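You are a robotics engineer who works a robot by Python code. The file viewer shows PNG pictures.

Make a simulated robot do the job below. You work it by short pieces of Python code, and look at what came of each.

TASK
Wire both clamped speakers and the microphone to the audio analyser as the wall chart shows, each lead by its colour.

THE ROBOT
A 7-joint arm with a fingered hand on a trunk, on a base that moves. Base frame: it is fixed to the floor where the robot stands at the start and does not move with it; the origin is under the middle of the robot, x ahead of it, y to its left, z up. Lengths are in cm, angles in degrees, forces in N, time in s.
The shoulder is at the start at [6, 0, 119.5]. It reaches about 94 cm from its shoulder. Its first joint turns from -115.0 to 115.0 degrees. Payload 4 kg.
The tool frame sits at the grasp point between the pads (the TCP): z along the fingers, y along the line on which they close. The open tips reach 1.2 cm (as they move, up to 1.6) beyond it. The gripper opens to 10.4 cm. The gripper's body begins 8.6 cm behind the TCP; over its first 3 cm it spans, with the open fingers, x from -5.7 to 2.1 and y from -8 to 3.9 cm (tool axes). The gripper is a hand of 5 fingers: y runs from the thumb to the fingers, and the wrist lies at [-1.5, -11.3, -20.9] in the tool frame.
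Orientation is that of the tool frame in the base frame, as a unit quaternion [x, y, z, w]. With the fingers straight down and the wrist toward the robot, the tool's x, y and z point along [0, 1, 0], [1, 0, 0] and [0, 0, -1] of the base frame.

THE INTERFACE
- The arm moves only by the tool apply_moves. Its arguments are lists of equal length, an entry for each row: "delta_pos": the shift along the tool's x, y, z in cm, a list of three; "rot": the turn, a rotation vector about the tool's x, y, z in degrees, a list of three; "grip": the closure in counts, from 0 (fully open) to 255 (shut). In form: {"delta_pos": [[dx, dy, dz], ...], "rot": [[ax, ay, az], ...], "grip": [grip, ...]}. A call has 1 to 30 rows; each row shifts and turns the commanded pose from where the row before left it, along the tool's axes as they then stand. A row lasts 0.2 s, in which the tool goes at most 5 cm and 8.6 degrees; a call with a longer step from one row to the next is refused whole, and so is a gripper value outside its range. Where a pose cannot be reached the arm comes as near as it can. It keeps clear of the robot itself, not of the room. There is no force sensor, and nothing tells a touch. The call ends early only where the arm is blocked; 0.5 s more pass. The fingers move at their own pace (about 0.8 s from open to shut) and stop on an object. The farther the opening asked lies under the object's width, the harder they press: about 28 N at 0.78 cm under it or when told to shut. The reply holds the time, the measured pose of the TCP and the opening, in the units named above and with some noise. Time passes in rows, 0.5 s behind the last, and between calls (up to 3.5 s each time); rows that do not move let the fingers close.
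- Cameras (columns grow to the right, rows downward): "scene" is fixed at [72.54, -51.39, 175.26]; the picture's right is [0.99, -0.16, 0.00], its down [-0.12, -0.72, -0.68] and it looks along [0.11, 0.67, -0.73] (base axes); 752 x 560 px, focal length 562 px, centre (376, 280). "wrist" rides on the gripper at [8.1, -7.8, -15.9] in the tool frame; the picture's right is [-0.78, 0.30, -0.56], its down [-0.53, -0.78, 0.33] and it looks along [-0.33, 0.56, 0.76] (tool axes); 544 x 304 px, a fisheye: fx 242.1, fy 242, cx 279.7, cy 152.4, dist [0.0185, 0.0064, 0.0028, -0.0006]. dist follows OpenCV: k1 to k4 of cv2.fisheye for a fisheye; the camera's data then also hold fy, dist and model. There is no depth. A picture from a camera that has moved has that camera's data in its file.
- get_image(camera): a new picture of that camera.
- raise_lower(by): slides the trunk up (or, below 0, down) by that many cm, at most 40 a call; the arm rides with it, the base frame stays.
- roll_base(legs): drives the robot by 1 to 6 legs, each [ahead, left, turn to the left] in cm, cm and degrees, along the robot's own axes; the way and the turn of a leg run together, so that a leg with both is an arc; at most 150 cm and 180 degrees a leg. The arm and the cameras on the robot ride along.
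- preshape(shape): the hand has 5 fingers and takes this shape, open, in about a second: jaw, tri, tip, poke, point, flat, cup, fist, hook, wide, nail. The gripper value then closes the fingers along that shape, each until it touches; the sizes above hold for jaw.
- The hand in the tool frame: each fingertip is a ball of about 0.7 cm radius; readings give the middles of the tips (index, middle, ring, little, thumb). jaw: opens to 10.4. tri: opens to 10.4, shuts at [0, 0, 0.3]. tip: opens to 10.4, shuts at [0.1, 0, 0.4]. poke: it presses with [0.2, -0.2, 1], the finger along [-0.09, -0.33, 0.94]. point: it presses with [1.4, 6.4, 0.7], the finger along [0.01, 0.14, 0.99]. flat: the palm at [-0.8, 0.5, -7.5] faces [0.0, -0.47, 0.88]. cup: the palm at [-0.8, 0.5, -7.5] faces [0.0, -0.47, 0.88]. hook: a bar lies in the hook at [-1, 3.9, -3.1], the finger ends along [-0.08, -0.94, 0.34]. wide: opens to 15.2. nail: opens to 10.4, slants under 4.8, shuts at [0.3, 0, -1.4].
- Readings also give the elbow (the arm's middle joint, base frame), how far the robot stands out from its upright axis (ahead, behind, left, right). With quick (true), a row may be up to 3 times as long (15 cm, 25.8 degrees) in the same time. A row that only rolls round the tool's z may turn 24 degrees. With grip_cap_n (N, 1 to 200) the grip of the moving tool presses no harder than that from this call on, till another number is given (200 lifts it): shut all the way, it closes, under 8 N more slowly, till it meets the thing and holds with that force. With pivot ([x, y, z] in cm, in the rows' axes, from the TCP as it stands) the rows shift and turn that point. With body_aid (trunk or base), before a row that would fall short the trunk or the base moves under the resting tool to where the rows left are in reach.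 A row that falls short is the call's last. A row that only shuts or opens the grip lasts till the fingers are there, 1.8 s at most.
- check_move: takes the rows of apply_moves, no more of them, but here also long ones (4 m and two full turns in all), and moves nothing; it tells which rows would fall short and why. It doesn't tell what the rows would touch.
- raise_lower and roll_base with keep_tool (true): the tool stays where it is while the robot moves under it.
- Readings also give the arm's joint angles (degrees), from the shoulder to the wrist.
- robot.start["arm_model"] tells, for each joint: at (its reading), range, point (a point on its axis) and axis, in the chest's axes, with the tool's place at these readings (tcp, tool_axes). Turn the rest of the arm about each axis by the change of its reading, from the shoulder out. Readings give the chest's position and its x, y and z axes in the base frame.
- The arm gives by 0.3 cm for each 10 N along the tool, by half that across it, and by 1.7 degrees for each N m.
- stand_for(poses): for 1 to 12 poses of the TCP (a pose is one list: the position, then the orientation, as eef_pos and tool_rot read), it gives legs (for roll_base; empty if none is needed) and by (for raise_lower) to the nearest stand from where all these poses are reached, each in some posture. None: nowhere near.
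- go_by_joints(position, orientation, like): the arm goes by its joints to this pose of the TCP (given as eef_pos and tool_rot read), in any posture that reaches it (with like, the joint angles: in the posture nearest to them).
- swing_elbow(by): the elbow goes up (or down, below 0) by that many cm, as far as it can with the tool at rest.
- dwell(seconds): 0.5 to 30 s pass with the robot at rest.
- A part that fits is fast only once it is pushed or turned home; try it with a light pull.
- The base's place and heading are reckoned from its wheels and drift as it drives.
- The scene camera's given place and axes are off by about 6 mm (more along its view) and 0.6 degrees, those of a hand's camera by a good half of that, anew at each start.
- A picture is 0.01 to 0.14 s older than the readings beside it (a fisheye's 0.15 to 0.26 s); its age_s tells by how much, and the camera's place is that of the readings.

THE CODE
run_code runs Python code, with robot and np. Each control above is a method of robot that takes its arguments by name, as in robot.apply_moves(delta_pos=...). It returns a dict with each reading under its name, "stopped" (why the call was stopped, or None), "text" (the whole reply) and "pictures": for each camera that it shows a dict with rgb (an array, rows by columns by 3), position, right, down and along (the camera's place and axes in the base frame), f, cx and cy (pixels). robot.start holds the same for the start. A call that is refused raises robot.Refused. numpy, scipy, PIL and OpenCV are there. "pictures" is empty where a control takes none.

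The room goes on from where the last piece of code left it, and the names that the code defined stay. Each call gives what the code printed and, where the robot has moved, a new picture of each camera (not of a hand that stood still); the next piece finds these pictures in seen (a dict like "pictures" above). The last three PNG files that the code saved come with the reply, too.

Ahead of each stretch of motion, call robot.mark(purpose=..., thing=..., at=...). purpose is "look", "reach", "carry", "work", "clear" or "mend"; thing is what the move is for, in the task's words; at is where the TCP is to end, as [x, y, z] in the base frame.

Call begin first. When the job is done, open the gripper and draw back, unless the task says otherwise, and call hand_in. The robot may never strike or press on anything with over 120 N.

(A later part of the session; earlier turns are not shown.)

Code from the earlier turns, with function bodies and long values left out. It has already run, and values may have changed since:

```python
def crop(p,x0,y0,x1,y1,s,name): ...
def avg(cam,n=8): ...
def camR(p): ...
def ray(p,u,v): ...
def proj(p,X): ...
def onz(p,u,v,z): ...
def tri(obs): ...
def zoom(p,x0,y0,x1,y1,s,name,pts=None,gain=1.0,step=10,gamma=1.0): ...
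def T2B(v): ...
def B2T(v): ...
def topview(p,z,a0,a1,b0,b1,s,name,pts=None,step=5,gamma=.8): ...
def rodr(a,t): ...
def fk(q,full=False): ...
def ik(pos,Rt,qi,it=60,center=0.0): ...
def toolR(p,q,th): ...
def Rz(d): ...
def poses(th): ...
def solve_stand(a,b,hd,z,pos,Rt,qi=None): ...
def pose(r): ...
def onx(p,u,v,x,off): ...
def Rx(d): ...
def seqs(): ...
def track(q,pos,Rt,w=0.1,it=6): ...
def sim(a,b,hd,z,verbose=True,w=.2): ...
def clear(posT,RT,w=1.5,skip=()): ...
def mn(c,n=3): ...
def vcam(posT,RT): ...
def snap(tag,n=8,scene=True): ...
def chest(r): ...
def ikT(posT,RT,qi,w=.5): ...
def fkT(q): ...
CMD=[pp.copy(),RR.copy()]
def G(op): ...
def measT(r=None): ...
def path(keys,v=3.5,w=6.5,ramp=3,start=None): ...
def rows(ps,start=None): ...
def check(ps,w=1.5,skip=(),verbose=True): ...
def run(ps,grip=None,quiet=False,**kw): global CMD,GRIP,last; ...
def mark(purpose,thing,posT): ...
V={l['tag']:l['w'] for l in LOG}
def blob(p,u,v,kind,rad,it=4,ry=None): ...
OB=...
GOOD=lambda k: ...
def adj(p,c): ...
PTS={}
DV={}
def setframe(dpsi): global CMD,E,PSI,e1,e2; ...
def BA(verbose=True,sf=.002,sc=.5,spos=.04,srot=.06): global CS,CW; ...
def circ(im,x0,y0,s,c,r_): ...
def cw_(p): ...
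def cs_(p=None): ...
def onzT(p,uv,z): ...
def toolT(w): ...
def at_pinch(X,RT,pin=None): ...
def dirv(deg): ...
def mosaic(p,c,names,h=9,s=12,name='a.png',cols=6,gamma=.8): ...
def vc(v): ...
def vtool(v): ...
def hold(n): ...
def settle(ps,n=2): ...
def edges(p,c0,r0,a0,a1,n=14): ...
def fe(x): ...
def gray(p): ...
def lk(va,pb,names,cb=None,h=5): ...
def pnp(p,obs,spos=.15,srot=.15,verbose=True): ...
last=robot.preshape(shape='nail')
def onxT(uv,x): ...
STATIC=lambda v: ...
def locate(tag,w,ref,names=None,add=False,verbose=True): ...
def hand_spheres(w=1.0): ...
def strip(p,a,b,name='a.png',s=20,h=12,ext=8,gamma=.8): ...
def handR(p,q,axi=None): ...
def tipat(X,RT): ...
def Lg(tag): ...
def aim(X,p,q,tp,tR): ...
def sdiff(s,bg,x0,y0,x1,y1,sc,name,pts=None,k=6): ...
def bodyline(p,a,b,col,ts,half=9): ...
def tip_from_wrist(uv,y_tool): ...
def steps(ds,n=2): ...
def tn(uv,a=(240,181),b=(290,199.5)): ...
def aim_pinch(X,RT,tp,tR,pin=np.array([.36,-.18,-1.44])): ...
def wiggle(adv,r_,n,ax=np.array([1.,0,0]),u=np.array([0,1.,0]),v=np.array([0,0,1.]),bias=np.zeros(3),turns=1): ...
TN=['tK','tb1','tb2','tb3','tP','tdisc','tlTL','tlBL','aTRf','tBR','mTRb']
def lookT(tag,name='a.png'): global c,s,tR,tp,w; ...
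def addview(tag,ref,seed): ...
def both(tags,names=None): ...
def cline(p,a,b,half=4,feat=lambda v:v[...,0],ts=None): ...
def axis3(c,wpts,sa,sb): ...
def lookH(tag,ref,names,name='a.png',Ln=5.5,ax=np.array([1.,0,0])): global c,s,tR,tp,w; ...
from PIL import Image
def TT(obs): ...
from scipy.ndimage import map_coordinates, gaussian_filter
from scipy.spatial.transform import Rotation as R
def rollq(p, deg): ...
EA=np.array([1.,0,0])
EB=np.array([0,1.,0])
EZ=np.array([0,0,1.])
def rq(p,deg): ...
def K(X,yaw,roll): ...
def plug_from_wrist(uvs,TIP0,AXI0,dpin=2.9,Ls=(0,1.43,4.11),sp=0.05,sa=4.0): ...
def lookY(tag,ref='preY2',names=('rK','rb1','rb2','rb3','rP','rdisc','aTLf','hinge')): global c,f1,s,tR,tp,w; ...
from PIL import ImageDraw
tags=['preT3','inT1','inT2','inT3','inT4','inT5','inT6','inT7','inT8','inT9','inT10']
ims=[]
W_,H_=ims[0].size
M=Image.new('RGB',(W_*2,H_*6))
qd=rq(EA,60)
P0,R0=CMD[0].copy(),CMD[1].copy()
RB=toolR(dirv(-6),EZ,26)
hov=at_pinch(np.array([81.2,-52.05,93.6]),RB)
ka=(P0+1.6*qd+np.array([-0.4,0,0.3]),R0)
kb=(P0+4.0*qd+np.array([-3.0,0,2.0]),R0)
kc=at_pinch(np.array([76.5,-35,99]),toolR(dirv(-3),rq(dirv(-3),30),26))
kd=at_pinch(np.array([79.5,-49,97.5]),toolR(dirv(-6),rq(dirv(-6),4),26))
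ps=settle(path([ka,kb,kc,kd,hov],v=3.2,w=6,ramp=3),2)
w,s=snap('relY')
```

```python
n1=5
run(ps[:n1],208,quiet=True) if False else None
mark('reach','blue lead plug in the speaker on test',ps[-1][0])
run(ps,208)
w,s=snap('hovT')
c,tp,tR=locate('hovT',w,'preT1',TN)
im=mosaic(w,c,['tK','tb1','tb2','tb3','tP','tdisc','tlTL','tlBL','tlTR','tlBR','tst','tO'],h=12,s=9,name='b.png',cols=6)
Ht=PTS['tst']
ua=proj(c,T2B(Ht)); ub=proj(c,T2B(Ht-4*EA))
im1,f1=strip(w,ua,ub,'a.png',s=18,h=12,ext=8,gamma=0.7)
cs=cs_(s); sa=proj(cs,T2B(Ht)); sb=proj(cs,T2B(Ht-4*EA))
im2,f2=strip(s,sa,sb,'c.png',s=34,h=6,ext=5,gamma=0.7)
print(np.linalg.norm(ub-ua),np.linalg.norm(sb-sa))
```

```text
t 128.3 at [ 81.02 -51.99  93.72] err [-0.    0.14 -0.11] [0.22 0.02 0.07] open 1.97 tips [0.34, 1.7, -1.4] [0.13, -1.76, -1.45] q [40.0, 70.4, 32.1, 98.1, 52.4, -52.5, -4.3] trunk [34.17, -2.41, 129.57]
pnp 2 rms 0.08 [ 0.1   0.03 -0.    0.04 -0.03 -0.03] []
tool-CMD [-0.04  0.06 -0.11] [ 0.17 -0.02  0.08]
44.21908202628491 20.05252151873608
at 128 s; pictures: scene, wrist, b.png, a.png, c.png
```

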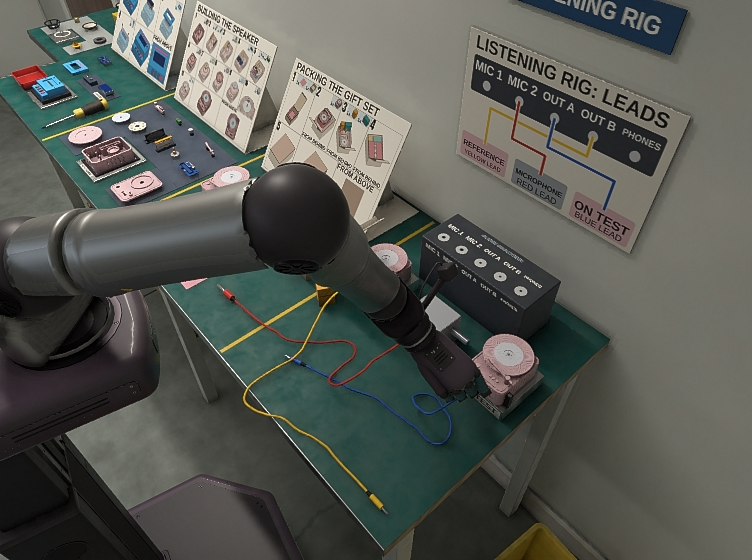

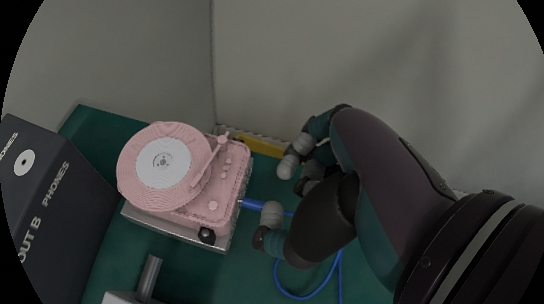

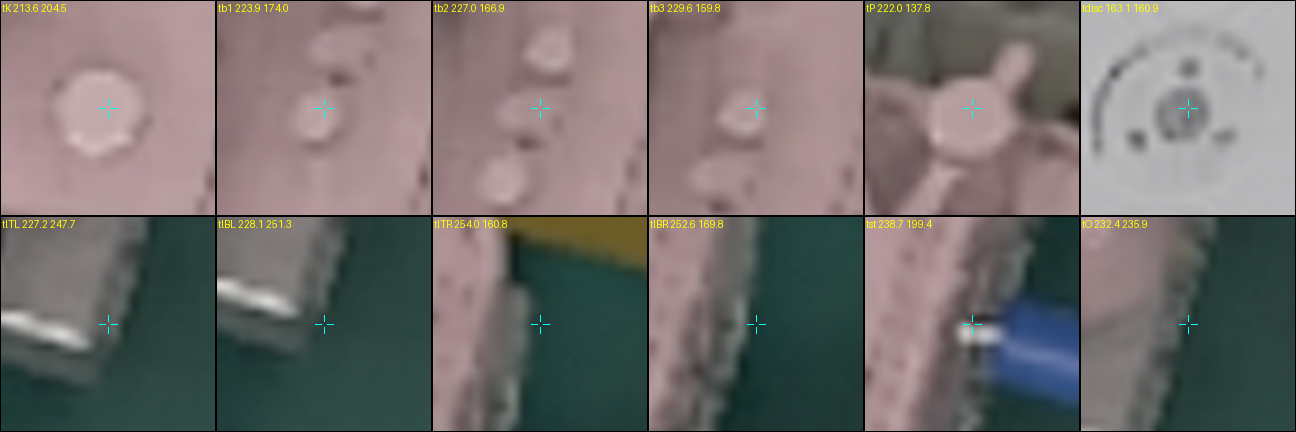

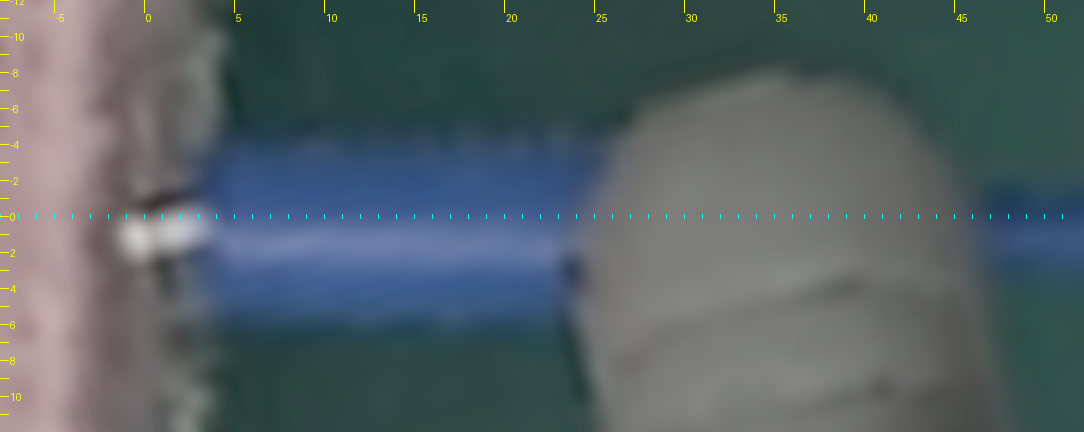

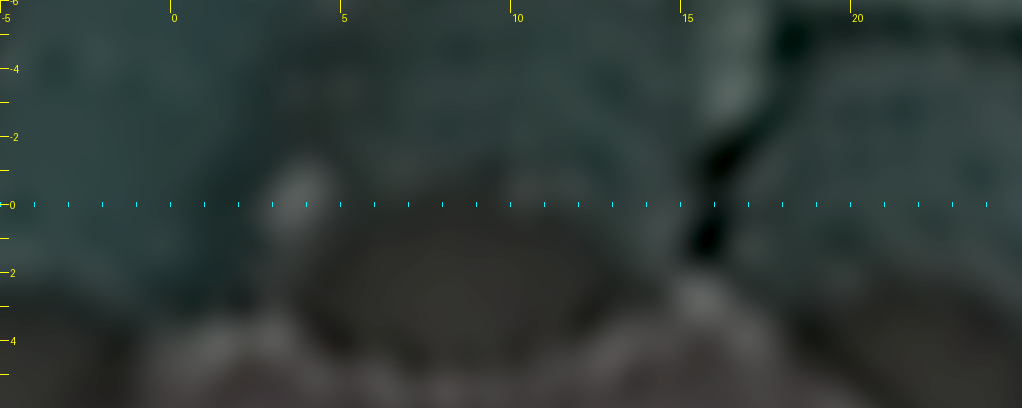

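```python
off={'tK':(-1.0,0.35),'tb1':(-0.9,0.65),'tb2':(-1.2,0.2),'tb3':(-1.3,0.4),'tP':(0,0.9),'tdisc':(-0.6,0.7),'tst':(-0.8,0.9)}
ob={n:tuple(proj(c,T2B(PTS[n]))+np.array(o)) for n,o in off.items()}
wa,wb=f1(3.6,1.0),f1(24,0.85)
OB['hovT']=ob; DV['hovT']=pnp(w,ob)
c=vc('hovT'); tp,tR=vtool('hovT'); print('tool-CMD',tp-CMD[0])
so=Lg('relY')['s']
im2,f2=strip(so,sa,sb,'c.png',s=34,h=6,ext=5,gamma=0.7)
A=so['rgb'].astype(float); feat=np.clip(A[...,2]-0.5*(A[...,0]+A[...,1])-8,0,None)
for t_ in range(2,17,2):
    ns=np.arange(-5,5.01,0.25); uv=np.array([f2(t_,n_) for n_ in ns]); v_=map_coordinates(feat,[uv[:,1],uv[:,0]],order=1)
    print(t_,round(float((ns*v_).sum()/v_.sum()),2),end='; ')
A=w['rgb'].astype(float); feat=np.clip(A[...,2]-0.5*(A[...,0]+A[...,1])-8,0,25)
print()
for t_ in range(5,24,3):
    ns=np.arange(-8,9.01,0.25); uv=np.array([f1(t_,n_) for n_ in ns]); v_=map_coordinates(feat,[uv[:,1],uv[:,0]],order=1)
    print(t_,round(float((ns*v_).sum()/v_.sum()),2),end='; ')
```

```text
pnp 7 rms 0.34 [ 0.15 -0.02 -0.01  0.05  0.03 -0.06] [('tP', [-0.8, -0.2])]
tool-CMD [-0.1  -0.01 -0.06]
2 0.38; 4 0.36; 6 0.31; 8 0.38; 10 0.37; 12 0.35; 14 0.29; 16 0.59; 
5 0.88; 8 0.93; 11 1.0; 14 0.97; 17 0.98; 20 0.97; 23 0.86;
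at 128 s; pictures: c.png
```

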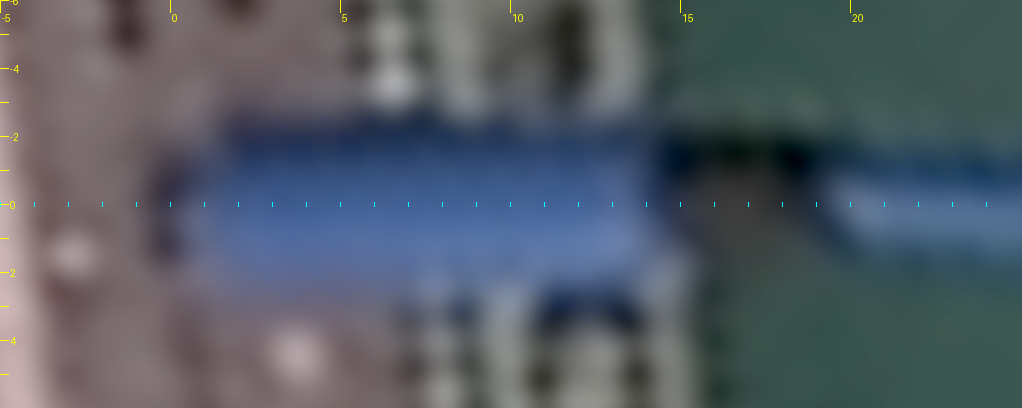

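```python
cso=cs_(so)
PA=np.array(axis3(c,[f1(3.6,0.95),f1(23,0.95)],f2(2,0.35),f2(14,0.35))); print(PA)
RB=toolR(dirv(-5),EZ,26)
X=np.array([81.3,PA[:,1].mean(),0.5*(PA[:,2].mean()+90.75)]); print(X)
PINB=np.array([0.11,-0.33,-1.11])
k=aim_pinch(X,RB,tp,tR,pin=PINB)
ps=settle(path([k],v=1.0,w=4,ramp=2),2); check(ps)
run(ps,208)
w,s=snap('dnT')
TN2=['tK','tb1','tb2','tb3','tP','tdisc']
c,tp,tR=locate('dnT',w,'hovT',TN2)
print('pinch at',tp+tR@PINB)
im=mosaic(w,c,TN2,h=12,s=9,name='b.png',cols=6)
im1,f1=strip(w,(238,186.7),(291.5,199.5),'c.png',s=14,h=20,ext=16,gamma=0.7)
print([tn(proj(c,T2B(X_)),(238,186.7),(291.5,199.5)) for X_ in (PTS['tst'],PA[0],X)], tn(proj(c,T2B(tp+tR@PINB)),(238,186.7),(291.5,199.5)))
```

```text
[[ 83.12 -52.01  90.83]
 [ 81.37 -52.02  90.84]]
[ 81.3  -52.01  90.79]
8 rows [('tst', 1.2), ('tstb', 3.0), ('tstd', 4.2), ('table', 5.2)] every row is in reach
fingertips at the last pose, as now bent (base frame): [[97.5, -1.4, 91.2], [94.3, -0.7, 93.8], [92.5, -1.3, 93.7], [91.3, -1.8, 93.8], [95.7, 1.6, 91.2]]
t 130.0 at [ 81.82 -52.39  89.8 ] err [ 0.07 -0.02 -0.01] [ 0.02 -0.25  0.18] open 1.97 tips [0.34, 1.7, -1.4] [0.13, -1.76, -1.45] q [39.0, 76.3, 30.7, 93.4, 48.1, -52.0, -2.8] trunk [34.33, -2.35, 129.44]
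pnp 2 rms 0.24 [ 0.   -0.03  0.24  0.02  0.03 -0.04] []
tool-CMD [ 0.12 -0.19 -0.08] [ 0.02 -0.21  0.21]
pinch at [ 81.52 -52.2   90.77]
[array([11.26, -0.34]), array([16.46, -0.1 ]), array([40.92,  0.88])] [38.01 -1.37]
at 130 s; pictures: scene, wrist, b.png, c.png
```

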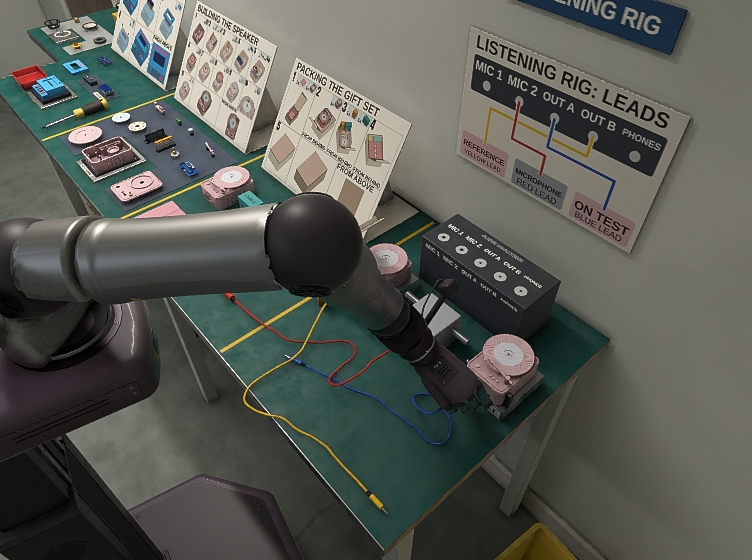

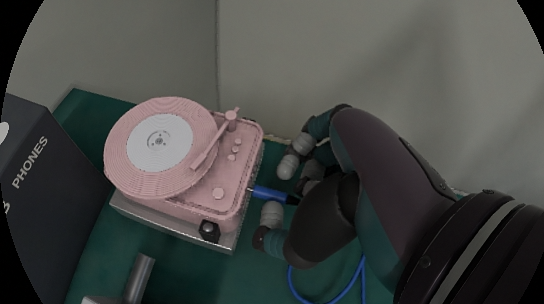

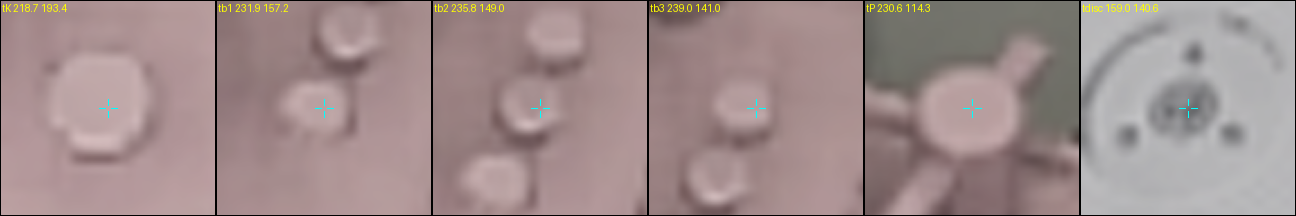

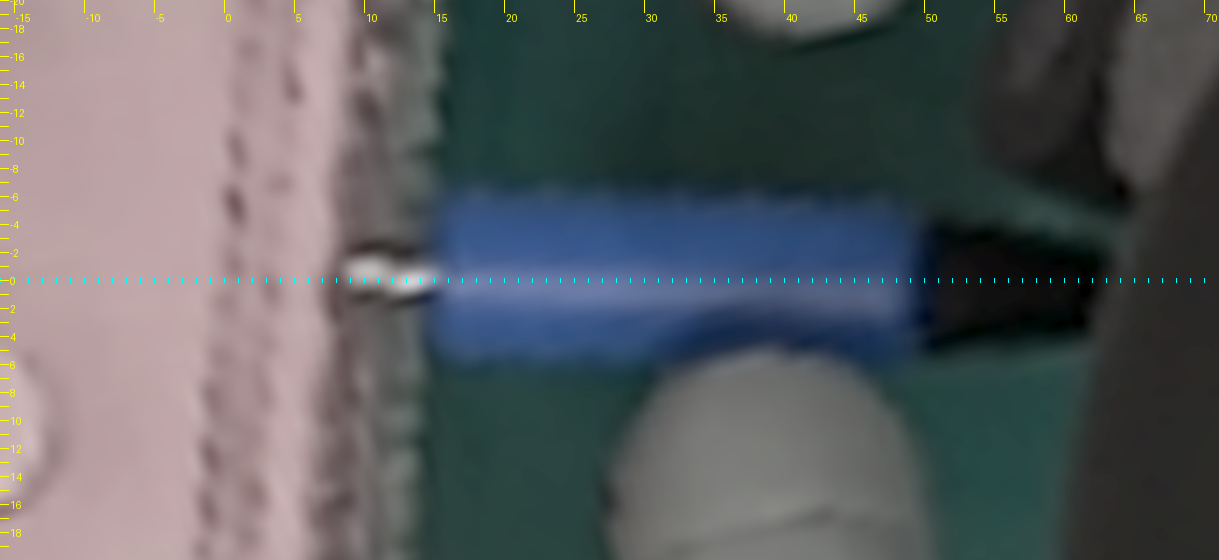

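```python
mark('mend','blue lead plug in the speaker on test, pressed fully home',CMD[0]+np.array([0.9,0.1,-0.1]))
ps=steps([(0,0.12,0),(0,0,0)],0)
run(ps,[208,255],grip_cap_n=28,quiet=True)
ps=steps([(0,0,0),(0.2,0,-0.03),(0.2,0,-0.03),(0.2,0,-0.03),(0.2,0,-0.02)],2)
run(ps,255)
def lookT(tag,ref='dnT'):
    global w,s,c,tp,tR,f1
    w,s=snap(tag)
    c,tp,tR=locate(tag,w,ref,TN2)
    im1,f1=strip(w,(238,186.7),(291.5,199.5),'c.png',s=14,h=20,ext=16,gamma=0.7)
    print('pinch at',tp+tR@PINB,'hole px',tn(proj(c,T2B(PTS['tst'])),(238,186.7),(291.5,199.5)))
off={'tK':(-0.9,-0.8),'tb1':(-0.8,-0.3),'tb2':(-1.1,-0.8),'tb3':(-1.4,-0.6),'tP':(-0.3,0.2),'tdisc':(-0.5,0.0)}
OB['dnT']={n:tuple(proj(c,T2B(PTS[n]))+np.array(o)) for n,o in off.items()}
DV['dnT']=pnp(V['dnT'],OB['dnT']); a_,b_=vtool('dnT'); print('before: pinch',a_+b_@PINB)
lookT('inT11')
```

```text
t 133.6 at [ 81.86 -52.41  89.83] err [-0.7  -0.16  0.13] [ 0.21  0.06 -0.15] open 0.0 tips [0.36, 0.72, -1.21] [0.17, -1.09, -1.37] q [38.3, 76.5, 30.7, 92.5, 49.5, -52.1, -3.5] trunk [34.18, -2.47, 129.37]
pnp 6 rms 0.3 [ 0.1  -0.01  0.09 -0.01  0.05  0.02] []
before: pinch [ 81.42 -52.11  90.89]
pnp 1 rms 0.03 [ 0.03 -0.09  0.01  0.03  0.01  0.01] []
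tool-CMD [-0.56 -0.22  0.04] [ 0.06  0.05 -0.21]
pinch at [ 81.64 -52.11  90.79] hole px [12.99 -1.18]
at 134 s; pictures: scene, wrist, c.png
```

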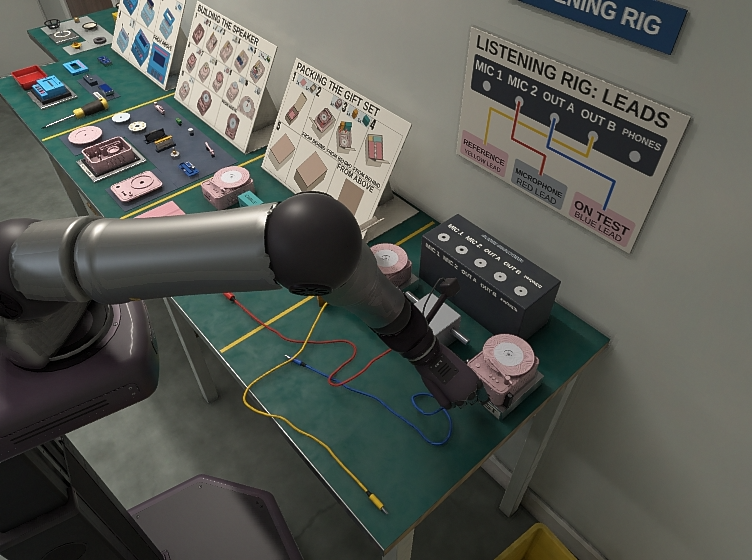

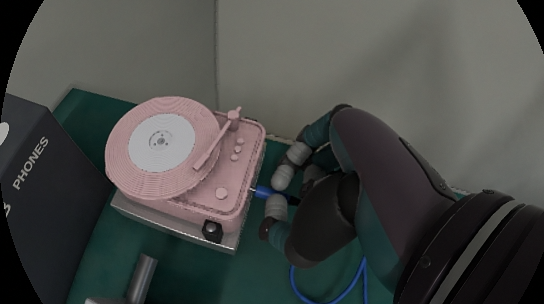

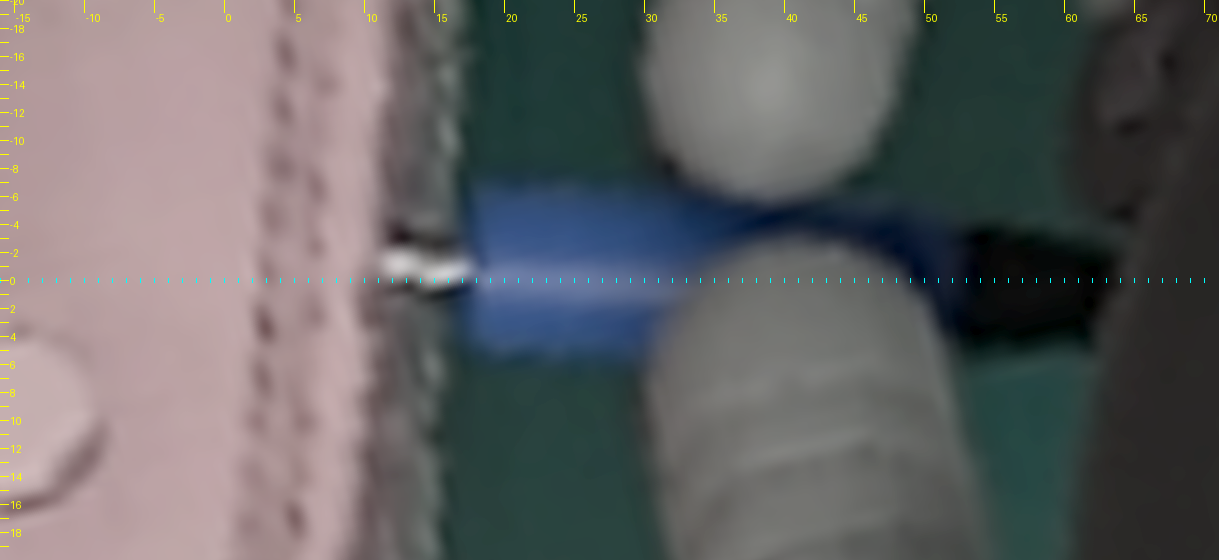

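```python
ps=steps([(0.15,0.05,-0.02),(0.15,0.03,-0.02)],2)
run(ps,255)
lookT('inT12')
```

```text
t 134.5 at [ 82.04 -52.43  89.85] err [-0.82 -0.26  0.19] [ 0.1   0.01 -0.32] open 0.0 tips [0.35, 0.72, -1.15] [-0.02, -1.06, -1.54] q [38.1, 76.6, 30.7, 92.1, 49.8, -52.0, -3.8] trunk [34.01, -2.6, 129.28]
pnp 3 rms 0.34 [ 0.03 -0.03  0.01  0.    0.02  0.  ] []
tool-CMD [-0.77 -0.3   0.17] [-0.03  0.11 -0.3 ]
pinch at [ 81.73 -52.1   90.87] hole px [14.2  -0.76]
at 135 s; pictures: scene, wrist, c.png
```

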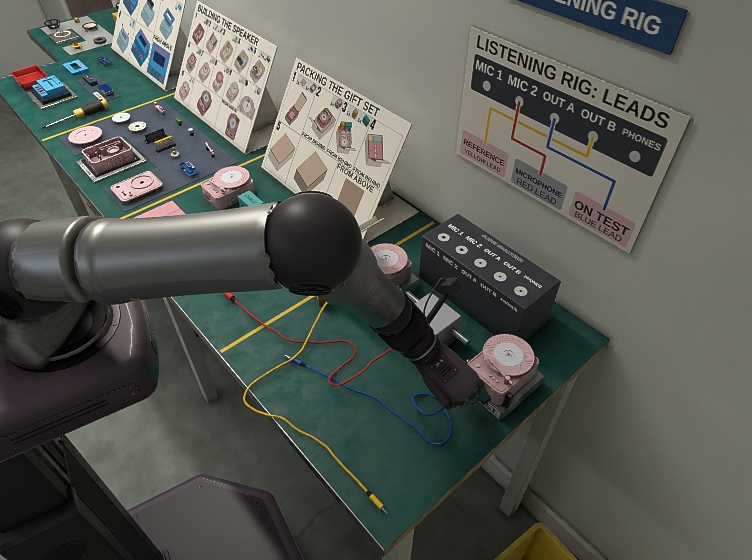

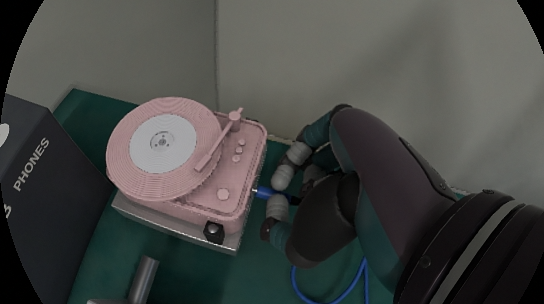

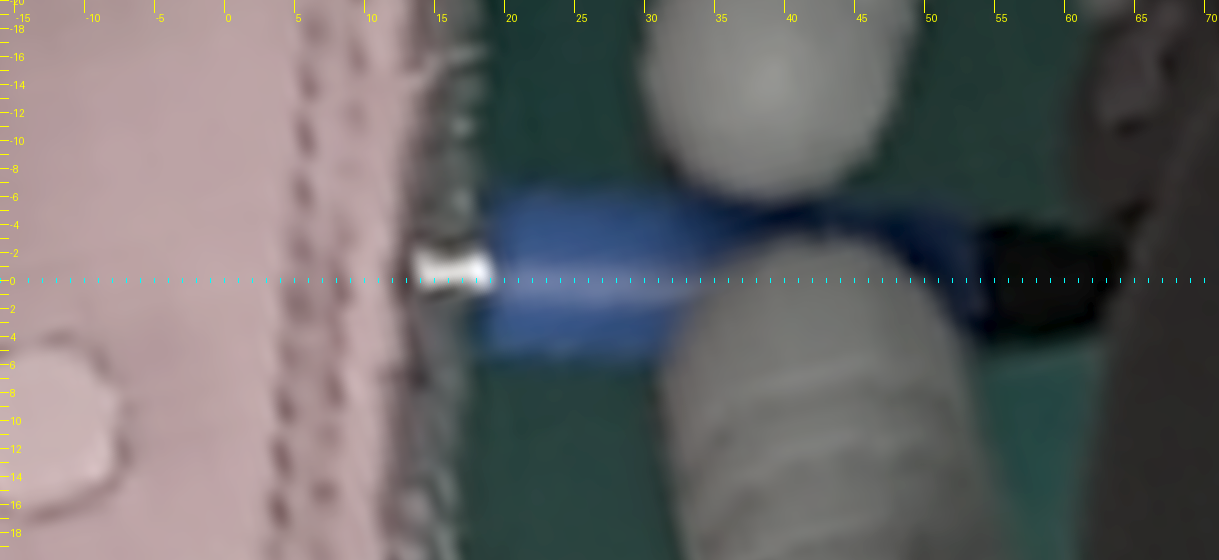

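```python
P0=CMD[0].copy(); R0=CMD[1].copy()
ps=[]
for i,ang in enumerate([-135,-90,-45,0,45,90,135,180]):
    ps.append((P0+np.array([0.012*(i+1),0.24*np.cos(np.radians(ang))-0.04,0.22*np.sin(np.radians(ang))-0.03]),R0))
ps.append((P0+np.array([0.1,-0.1,-0.03]),R0))
ps=settle(ps,1)
run(ps,255)
lookT('inT13')
```

```text
t 136.6 at [ 82.39 -52.18  89.62] err [-0.57  0.09 -0.01] [0.26 0.05 0.09] open 0.08 tips [0.39, 0.72, -1.31] [0.16, -1.11, -1.59] q [37.9, 76.9, 30.6, 91.6, 49.7, -51.6, -3.9] trunk [34.11, -2.38, 129.49]
pnp 2 rms 0.19 [-0.04 -0.15  0.16  0.05  0.01 -0.02] []
tool-CMD [-0.44 -0.14 -0.1 ] [0.17 0.05 0.05]
pinch at [ 82.16 -52.05  90.58] hole px [19.89 -2.87]
at 137 s; pictures: scene, wrist, c.png
```

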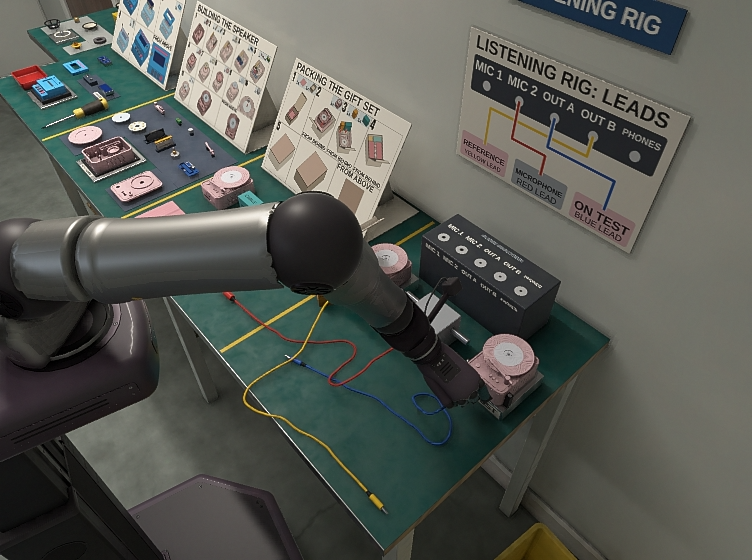

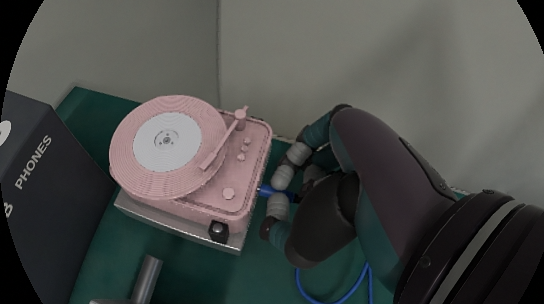

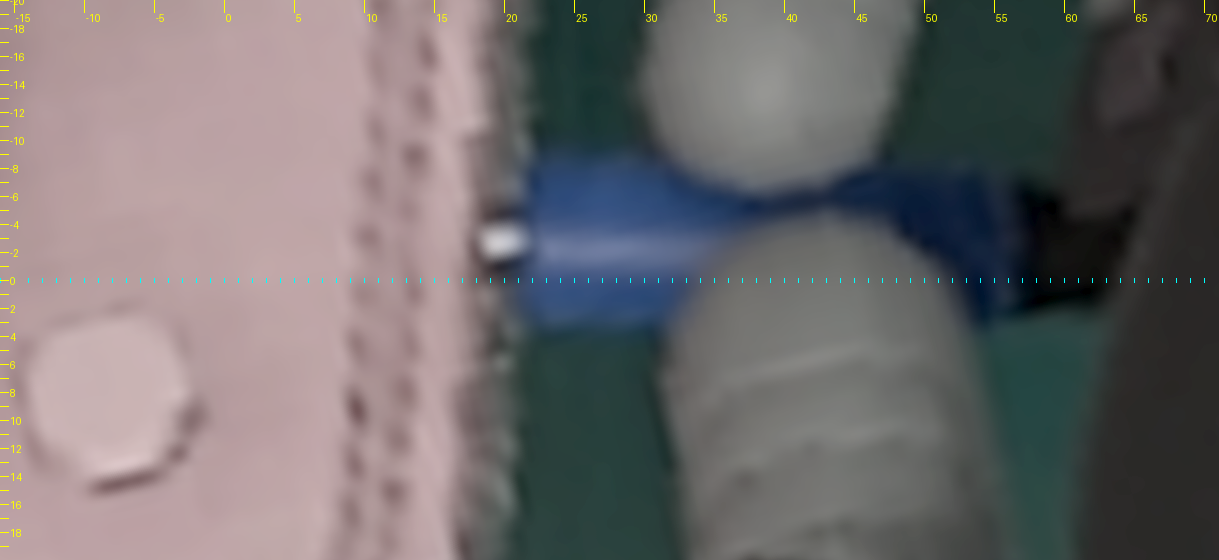

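```python
P0=CMD[0].copy()
ps=[]
for i,ang in enumerate([90,135,180,225,270,315,0,45]):
    ps.append((P0+np.array([min(0.1*(i+1),0.36),0.17*np.cos(np.radians(ang))+0.02,0.16*np.sin(np.radians(ang))+0.03]),R0))
ps.append((P0+np.array([0.38,0.02,0.03]),R0))
ps=settle(ps,1)
run(ps,255)
lookT('inT14')
```

```text
t 138.7 at [ 82.57 -52.07  89.6 ] err [-0.77  0.18 -0.06] [0.26 0.05 0.09] open 0.17 tips [0.39, 0.72, -1.31] [0.14, -1.09, -1.51] q [37.5, 76.9, 30.5, 91.1, 50.3, -51.5, -4.3] trunk [34.07, -2.43, 129.49]
Traceback (most recent call last):
  File "code37", line 4, in locate
    V[tag]=w; ob=lk(ref,w,names or STATIC(ref)); DV[tag]=pnp(w,ob,verbose=verbose)
                                                         ~~~^^^^^^^^^^^^^^^^^^^^^^
  File "code34", line 24, in pnp
    s=least_squares(f,np.zeros(6),loss='soft_l1',f_scale=2)
  File "code34", line 23, in <lambda>
    f=lambda x:np.r_[((proj(adj(adj(p,x),CW),X)-uv)/sg).ravel(),x/np.array([spos]*3+[srot]*3)]
                       ~~~~^^^^^^^^^^^^^^^^^^^^
  File "code2", line 21, in proj
    X=np.asarray(X,float); c=(X-p['position'])@camR(p)
                              ~^~~~~~~~~~~~~~
ValueError: operands could not be broadcast together with shapes (0,) (3,)
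at 139 s; pictures: scene, wrist
```

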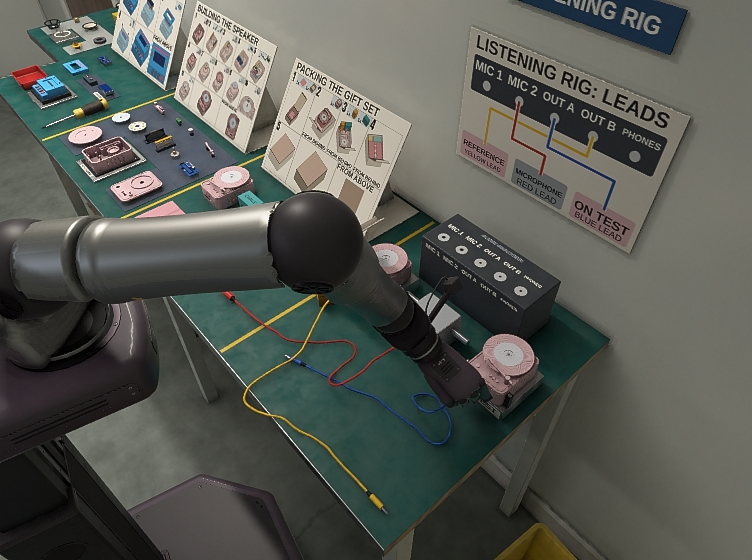

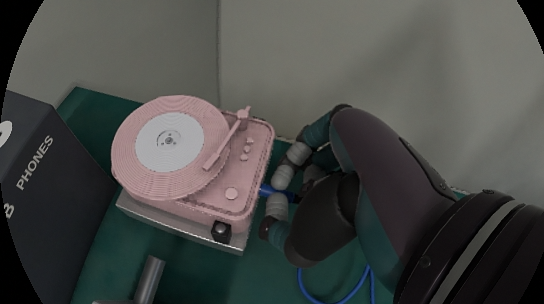

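```python
im1,f1=strip(w,(238,186.7),(291.5,199.5),'c.png',s=14,h=20,ext=16,gamma=0.7)
def lk2(ref,w,names,cb=None,h=7,srch=6):
    # NCC match of warped reference patches, sub-pixel
    import cv2
    ca=vc(ref); cb=cb or cw_(w); out={}
    Ia=V[ref]['rgb'].astype(np.float32).mean(2); Ib=w['rgb'].astype(np.float32).mean(2)
    for n in names:
        X=PTS[n]; ua=np.array(OB[ref][n]); pa=proj(ca,T2B(X)); ub=proj(cb,T2B(X))
        if not(h+srch<ub[0]<544-h-srch and h+srch<ub[1]<304-h-srch): continue
        Ja=np.array([proj(ca,T2B(X+0.1*d))-pa for d in (EA,EB)]).T; Jb=np.array([proj(cb,T2B(X+0.1*d))-ub for d in (EA,EB)]).T
        M=Ja@np.linalg.inv(Jb)
        g=np.arange(-h,h+0.01,0.25); gx,gy=np.meshgrid(g,g)
        T=map_coordinates(Ia,[ua[1]+M[1,0]*gx+M[1,1]*gy,ua[0]+M[0,0]*gx+M[0,1]*gy],order=3).astype(np.float32)
        g=np.arange(-h-srch,h+srch+0.01,0.25); gx,gy=np.meshgrid(g,g)
        S=map_coordinates(Ib,[ub[1]+gy,ub[0]+gx],order=3).astype(np.float32)
        r=cv2.matchTemplate(S,T,cv2.TM_CCOEFF_NORMED); j,i=np.unravel_index(r.argmax(),r.shape)
        if r.max()>0.6 and 0<i<r.shape[1]-1 and 0<j<r.shape[0]-1:
            dx=0.5*(r[j,i-1]-r[j,i+1])/(r[j,i-1]-2*r[j,i]+r[j,i+1]); dy=0.5*(r[j-1,i]-r[j+1,i])/(r[j-1,i]-2*r[j,i]+r[j+1,i])
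            out[n]=tuple(ub+np.array([(i+dx)*0.25-srch,(j+dy)*0.25-srch]))
    return out
def locate2(tag,w,ref,names,**kw):
    V[tag]=w; ob=lk2(ref,w,names,**kw); OB[tag]=ob; DV[tag]=pnp(w,ob)
    tp,tR=vtool(tag); print('tool-CMD',tp-CMD[0]); return vc(tag),tp,tR
c,tp,tR=locate2('inT14',w,'dnT',TN2)
print('pinch at',tp+tR@PINB,'hole px',tn(proj(c,T2B(PTS['tst'])),(238,186.7),(291.5,199.5)))
for t_ in ['dnT','inT11','inT12','inT13']:
    if t_!='dnT': locate2(t_,V[t_],'dnT',TN2)
    print(t_,tn(proj(vc(t_),T2B(PTS['tst'])),(238,186.7),(291.5,199.5)))
```

```text
pnp 6 rms 0.34 [ 0.08 -0.02  0.1  -0.03  0.04  0.09] []
tool-CMD [-0.69 -0.06 -0.07]
pinch at [ 82.29 -51.94  90.63] hole px [21.71 -3.77]
dnT [10.07 -0.8 ]
pnp 6 rms 0.34 [ 0.05 -0.06 -0.05  0.    0.01  0.06] []
tool-CMD [-1.37 -0.16  0.12]
inT11 [12.62 -1.74]
pnp 6 rms 0.32 [ 0.02 -0.01 -0.01 -0.01  0.03  0.05] []
tool-CMD [-1.25 -0.19  0.17]
inT12 [14.26 -1.05]
pnp 6 rms 0.34 [ 0.01 -0.13  0.07  0.02  0.02  0.05] []
tool-CMD [-0.88 -0.09 -0.06]
inT13 [19.2  -3.33]
at 139 s; pictures: c.png
```

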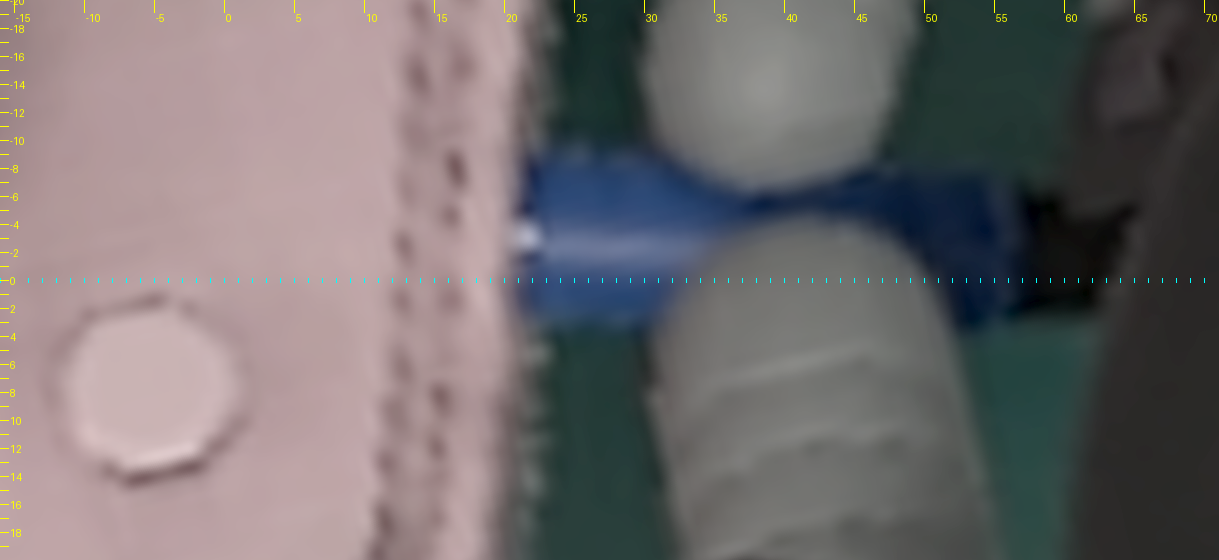

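```python
ps=steps([(-0.35,-0.02,0.03),(-0.35,-0.02,0.03),(-0.25,0,0.02)],2)
run(ps,255)
w,s=snap('inT15')
c,tp,tR=locate2('inT15',w,'dnT',TN2)
print('pinch at',tp+tR@PINB,'hole px',tn(proj(c,T2B(PTS['tst'])),(238,186.7),(291.5,199.5)))
im1,f1=strip(w,(238,186.7),(291.5,199.5),'c.png',s=14,h=20,ext=16,gamma=0.7)
```

```text
t 139.8 at [ 82.51 -52.14  89.57] err [ 0.12  0.15 -0.17] [ 0.06 -0.03  0.3 ] open 0.08 tips [0.38, 0.61, -1.28] [0.28, -1.13, -1.46] q [38.4, 77.1, 31.1, 91.9, 48.9, -52.1, -3.9] trunk [34.21, -2.37, 129.52]
pnp 6 rms 0.3 [ 0.02 -0.1   0.09  0.01  0.02  0.05] []
tool-CMD [ 0.17 -0.03 -0.1 ]
pinch at [ 82.2  -51.95  90.68] hole px [20.52 -3.47]
at 140 s; pictures: scene, wrist, c.png
```

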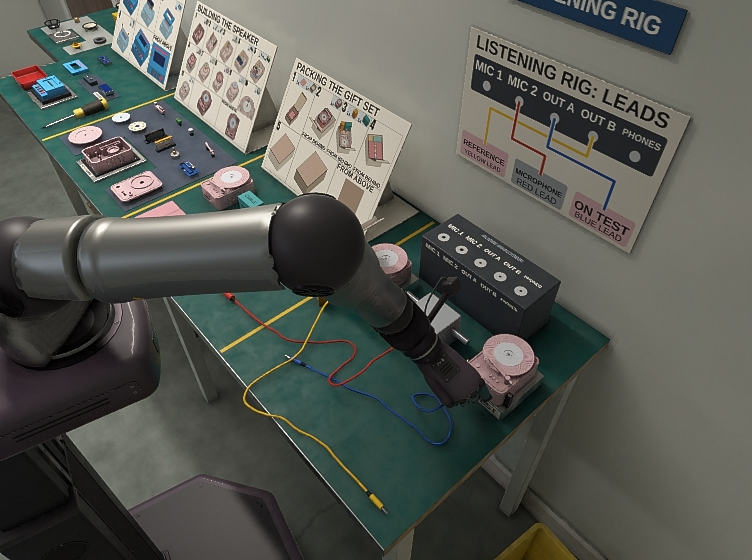

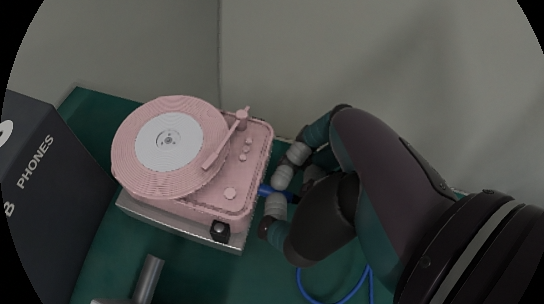

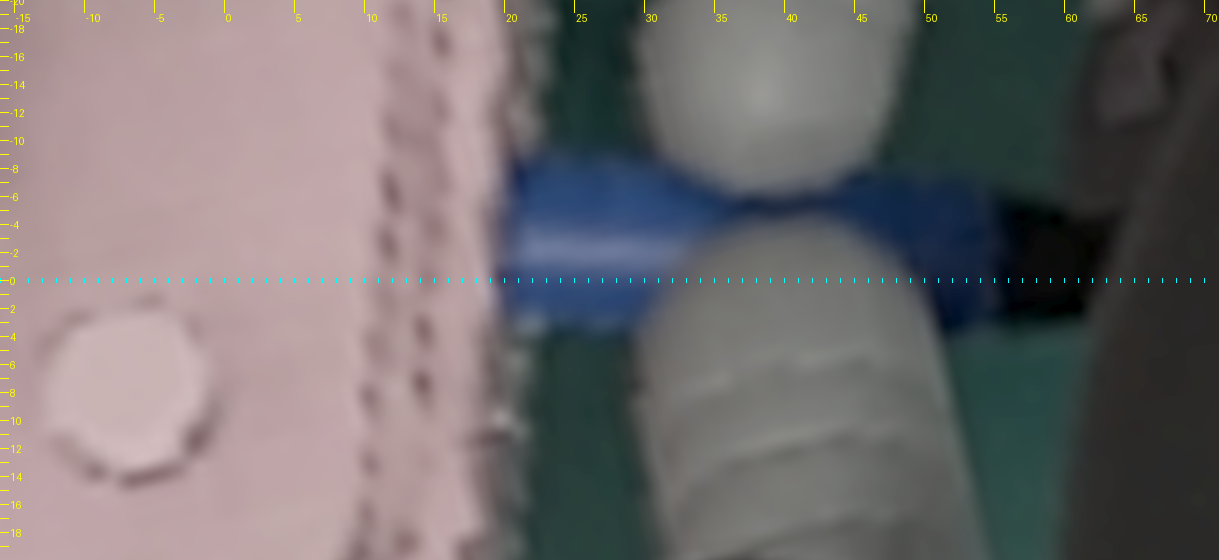

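```python
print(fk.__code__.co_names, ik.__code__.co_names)
am=robot.start['arm_model']; print(type(am), list(am.keys()) if isinstance(am,dict) else len(am)); print(str(am)[:900])
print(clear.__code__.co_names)
```

```text
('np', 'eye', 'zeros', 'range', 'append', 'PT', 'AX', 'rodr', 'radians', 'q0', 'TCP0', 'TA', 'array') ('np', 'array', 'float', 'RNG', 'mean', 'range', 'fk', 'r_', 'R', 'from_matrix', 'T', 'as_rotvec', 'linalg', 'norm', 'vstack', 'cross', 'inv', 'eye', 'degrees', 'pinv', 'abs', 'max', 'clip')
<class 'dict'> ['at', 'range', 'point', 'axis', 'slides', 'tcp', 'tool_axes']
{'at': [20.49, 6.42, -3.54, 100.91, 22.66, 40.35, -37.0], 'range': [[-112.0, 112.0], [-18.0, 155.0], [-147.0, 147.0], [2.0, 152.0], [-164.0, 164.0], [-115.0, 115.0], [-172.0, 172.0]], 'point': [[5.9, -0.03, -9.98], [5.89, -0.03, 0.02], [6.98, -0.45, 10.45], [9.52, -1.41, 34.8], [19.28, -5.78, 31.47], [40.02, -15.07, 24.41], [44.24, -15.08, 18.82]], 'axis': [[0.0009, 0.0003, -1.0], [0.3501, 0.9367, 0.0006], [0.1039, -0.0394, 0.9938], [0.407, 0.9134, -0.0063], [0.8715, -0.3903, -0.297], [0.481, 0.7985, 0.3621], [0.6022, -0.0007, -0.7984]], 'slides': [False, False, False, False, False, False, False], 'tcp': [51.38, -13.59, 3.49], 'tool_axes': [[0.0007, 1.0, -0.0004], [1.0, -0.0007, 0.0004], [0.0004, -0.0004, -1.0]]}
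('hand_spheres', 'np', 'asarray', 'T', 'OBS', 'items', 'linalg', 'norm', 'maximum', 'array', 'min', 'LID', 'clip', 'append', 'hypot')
at 140 s; pictures: none, as the robot has not moved
```

```python
q0=np.array(am['at'],float)
qn=np.array(last['joint angles'])
print(fkT(qn)[0] if isinstance(fkT(qn),tuple) else fkT(qn), CMD[0])
def qv(phi): return np.array([-np.sin(np.radians(phi)),np.cos(np.radians(phi)),0.])
def trackq(ps,q):
    out=[]
    for k in ps:
        q,e=ikT(k[0],k[1],q); out.append((q.copy(),float(e)))
    return out
TIP=np.array([2.66,-0.55,0.25]); AXI=np.array([0.885,-0.05,0.46]); AXI/=np.linalg.norm(AXI)
pick=at_pinch(np.array([57.4,-54.5,89.]),toolR(dirv(-96),EZ,28))
ps1=path([at_pinch(np.array([72,-52,96.]),toolR(dirv(-40),EZ,27)),pick])
t1=trackq(ps1,qn); print('pick',np.round(t1[-1][0]),t1[-1][1])
for phi in (0,15,30,45,70):
    RTf=handR(-EZ,qv(phi))
    mid1=tipat(np.array([68,-48,100.]),handR(dirv(-30),EZ))
    Rm=R.from_matrix(handR(dirv(10),EZ)); Rf=R.from_matrix(RTf)
    Rh=(Rm*R.from_rotvec(0.5*(Rm.inv()*Rf).as_rotvec())).as_matrix()
    keys=[mid1,tipat(np.array([78,-45,103.]),handR(dirv(10),EZ)),tipat(np.array([90,-43,104.]),Rh),tipat(np.array([100.6,-41.5,100.5]),RTf),tipat(np.array([100.6,-41.5,96.2]),RTf)]
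    ps2=path(keys,start=pick); t2=trackq(ps2,t1[-1][0])
    Q=np.array([x[0] for x in t2])
    print(phi,len(ps2),'end',np.round(Q[-1]),'maxerr',round(max(x[1] for x in t2),2),'maxstep',np.round(np.abs(np.diff(Q,axis=0)).max(0)),'min|q6|',np.abs(Q[:,5]).min().round())
    for nm,S_ in (('S4',PTS['S4']),('S3',PTS['S3']),('S2',PTS['S2'])):
        k=tipat(S_-np.array([0,0,1.6]),RTf); q_,e_=ikT(k[0],k[1],Q[-1])
        print('   ',nm,np.round(q_),round(float(e_),2),mn(clear(k[0],k[1],1.5)))
```

```text
[ 82.37 -52.18  89.74] [ 82.39 -52.29  89.74]
pick [ 21.  72.   0.  92. 133. -55.  25.] 4.6776331947792884e-14
0 37 end [  -8.   78.   -0.   63.   66.  -48. -107.] maxerr 0.0 maxstep [ 2.  3.  0.  4.  8.  2. 11.] min|q6| 33.0
    S4 [  -8.   79.   -0.   63.   66.  -48. -107.] 0.0 [('lid', 0.2), ('an', 0.6), ('refd', 2.2)]
    S3 [ -13.   79.    0.   63.   71.  -51. -109.] 0.0 [('lid', -2.2), ('an', 0.6), ('refd', 2.2)]
    S2 [ -18.   79.    0.   62.   76.  -54. -111.] 0.0 [('lid', -2.5), ('an', 0.6), ('refd', 2.5)]
15 39 end [ -4.  75.   0.  73.  38. -43. -91.] maxerr 0.0 maxstep [2. 3. 0. 4. 8. 2. 9.] min|q6| 34.0
    S4 [ -4.  75.  -0.  73.  38. -43. -91.] 0.0 [('an', 0.6), ('refd', 2.9), ('lid', 3.2)]
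    S3 [ -9.  75.   0.  74.  45. -45. -93.] 0.0 [('lid', -0.8), ('an', 0.6), ('refd', 2.2)]
    S2 [-15.  75.   0.  74.  51. -47. -96.] 0.0 [('lid', -2.9), ('an', 0.6), ('refd', 2.2)]
30 40 end [  2.  73.   0.  79.   9. -42. -75.] maxerr 0.0 maxstep [2. 3. 0. 4. 8. 2. 7.] min|q6| 33.0
    S4 [  2.  73.   0.  78.   9. -42. -75.] 0.0 [('an', 0.6), ('mic', 4.0), ('refd', 5.5)]
    S3 [ -4.  72.   0.  80.  16. -44. -78.] 0.0 [('an', 0.6), ('refd', 2.6), ('lid', 2.7)]
    S2 [-10.  72.   0.  81.  24. -45. -81.] 0.0 [('lid', -1.1), ('an', 0.6), ('refd', 2.5)]
45 41 end [  8.  73.  -0.  79. -21. -43. -60.] maxerr 0.0 maxstep [2. 3. 0. 4. 8. 2. 6.] min|q6| 33.0
    S4 [  8.  73.  -0.  79. -21. -43. -60.] 0.0 [('an', 0.6), ('mic', 3.7), ('tstd', 7.2)]
    S3 [  2.  72.   0.  82. -12. -45. -65.] 0.0 [('an', 0.6), ('mic', 4.3), ('ref', 5.5)]
    S2 [ -4.  71.   0.  84.  -5. -46. -68.] 0.0 [('an', 0.6), ('lid', 2.7), ('refd', 3.7)]
70 44 end [ 17.  76.   0.  70. -65. -51. -37.] maxerr 0.0 maxstep [2. 3. 0. 4. 9. 3. 3.] min|q6| 33.0
    S4 [ 17.  76.  -0.  70. -66. -51. -37.] 0.0 [('an', 0.6), ('mic', 4.4), ('tst', 6.1)]
    S3 [ 12.  74.   0.  75. -58. -50. -43.] 0.0 [('an', 0.6), ('mic', 4.0), ('refd', 9.5)]
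    S2 [  6.  73.   0.  79. -50. -50. -48.] 0.0 [('an', 0.6), ('mic', 4.0), ('lid', 6.5)]
at 140 s; pictures: none, as the robot has not moved
```

```python
cs=cs_(s)
im3,f3=strip(s,(387.8,513.3),(370.6,494.6),'c.png',s=28,h=8,ext=6,gamma=0.7)
P0,R0=CMD[0].copy(),CMD[1].copy()
mark('clear','blue lead plug in the speaker on test',P0+np.array([-1,0,4]))
run(steps([(0.15,0,-0.03),(0,0,0)],0),208,quiet=True)
RY=toolR(dirv(-94),EZ,28)
hov=at_pinch(np.array([57.6,-54.5,89.0]),RY)
ka=(P0+np.array([-0.2,0,2.0]),R0)
kb=at_pinch(np.array([77,-52.3,96.]),toolR(dirv(-20),EZ,26))
kc=at_pinch(np.array([63,-54,94.]),toolR(dirv(-75),EZ,28))
ps=settle(path([ka,kb,kc,hov],v=3.2,w=6.5,ramp=3),2)
check(ps)
```

```text
19 rows [('tst', 0.6), ('tstd', 3.6), ('tstb', 3.7), ('table', 4.6)] every row is in reach
fingertips at the last pose, as now bent (base frame): [[75.8, -14.9, 90.6], [76.4, -11.5, 93.4], [75.7, -9.8, 93.4], [75.2, -8.5, 93.4], [79.2, -13.1, 90.6]]
at 141 s; pictures: scene, wrist, c.png
```

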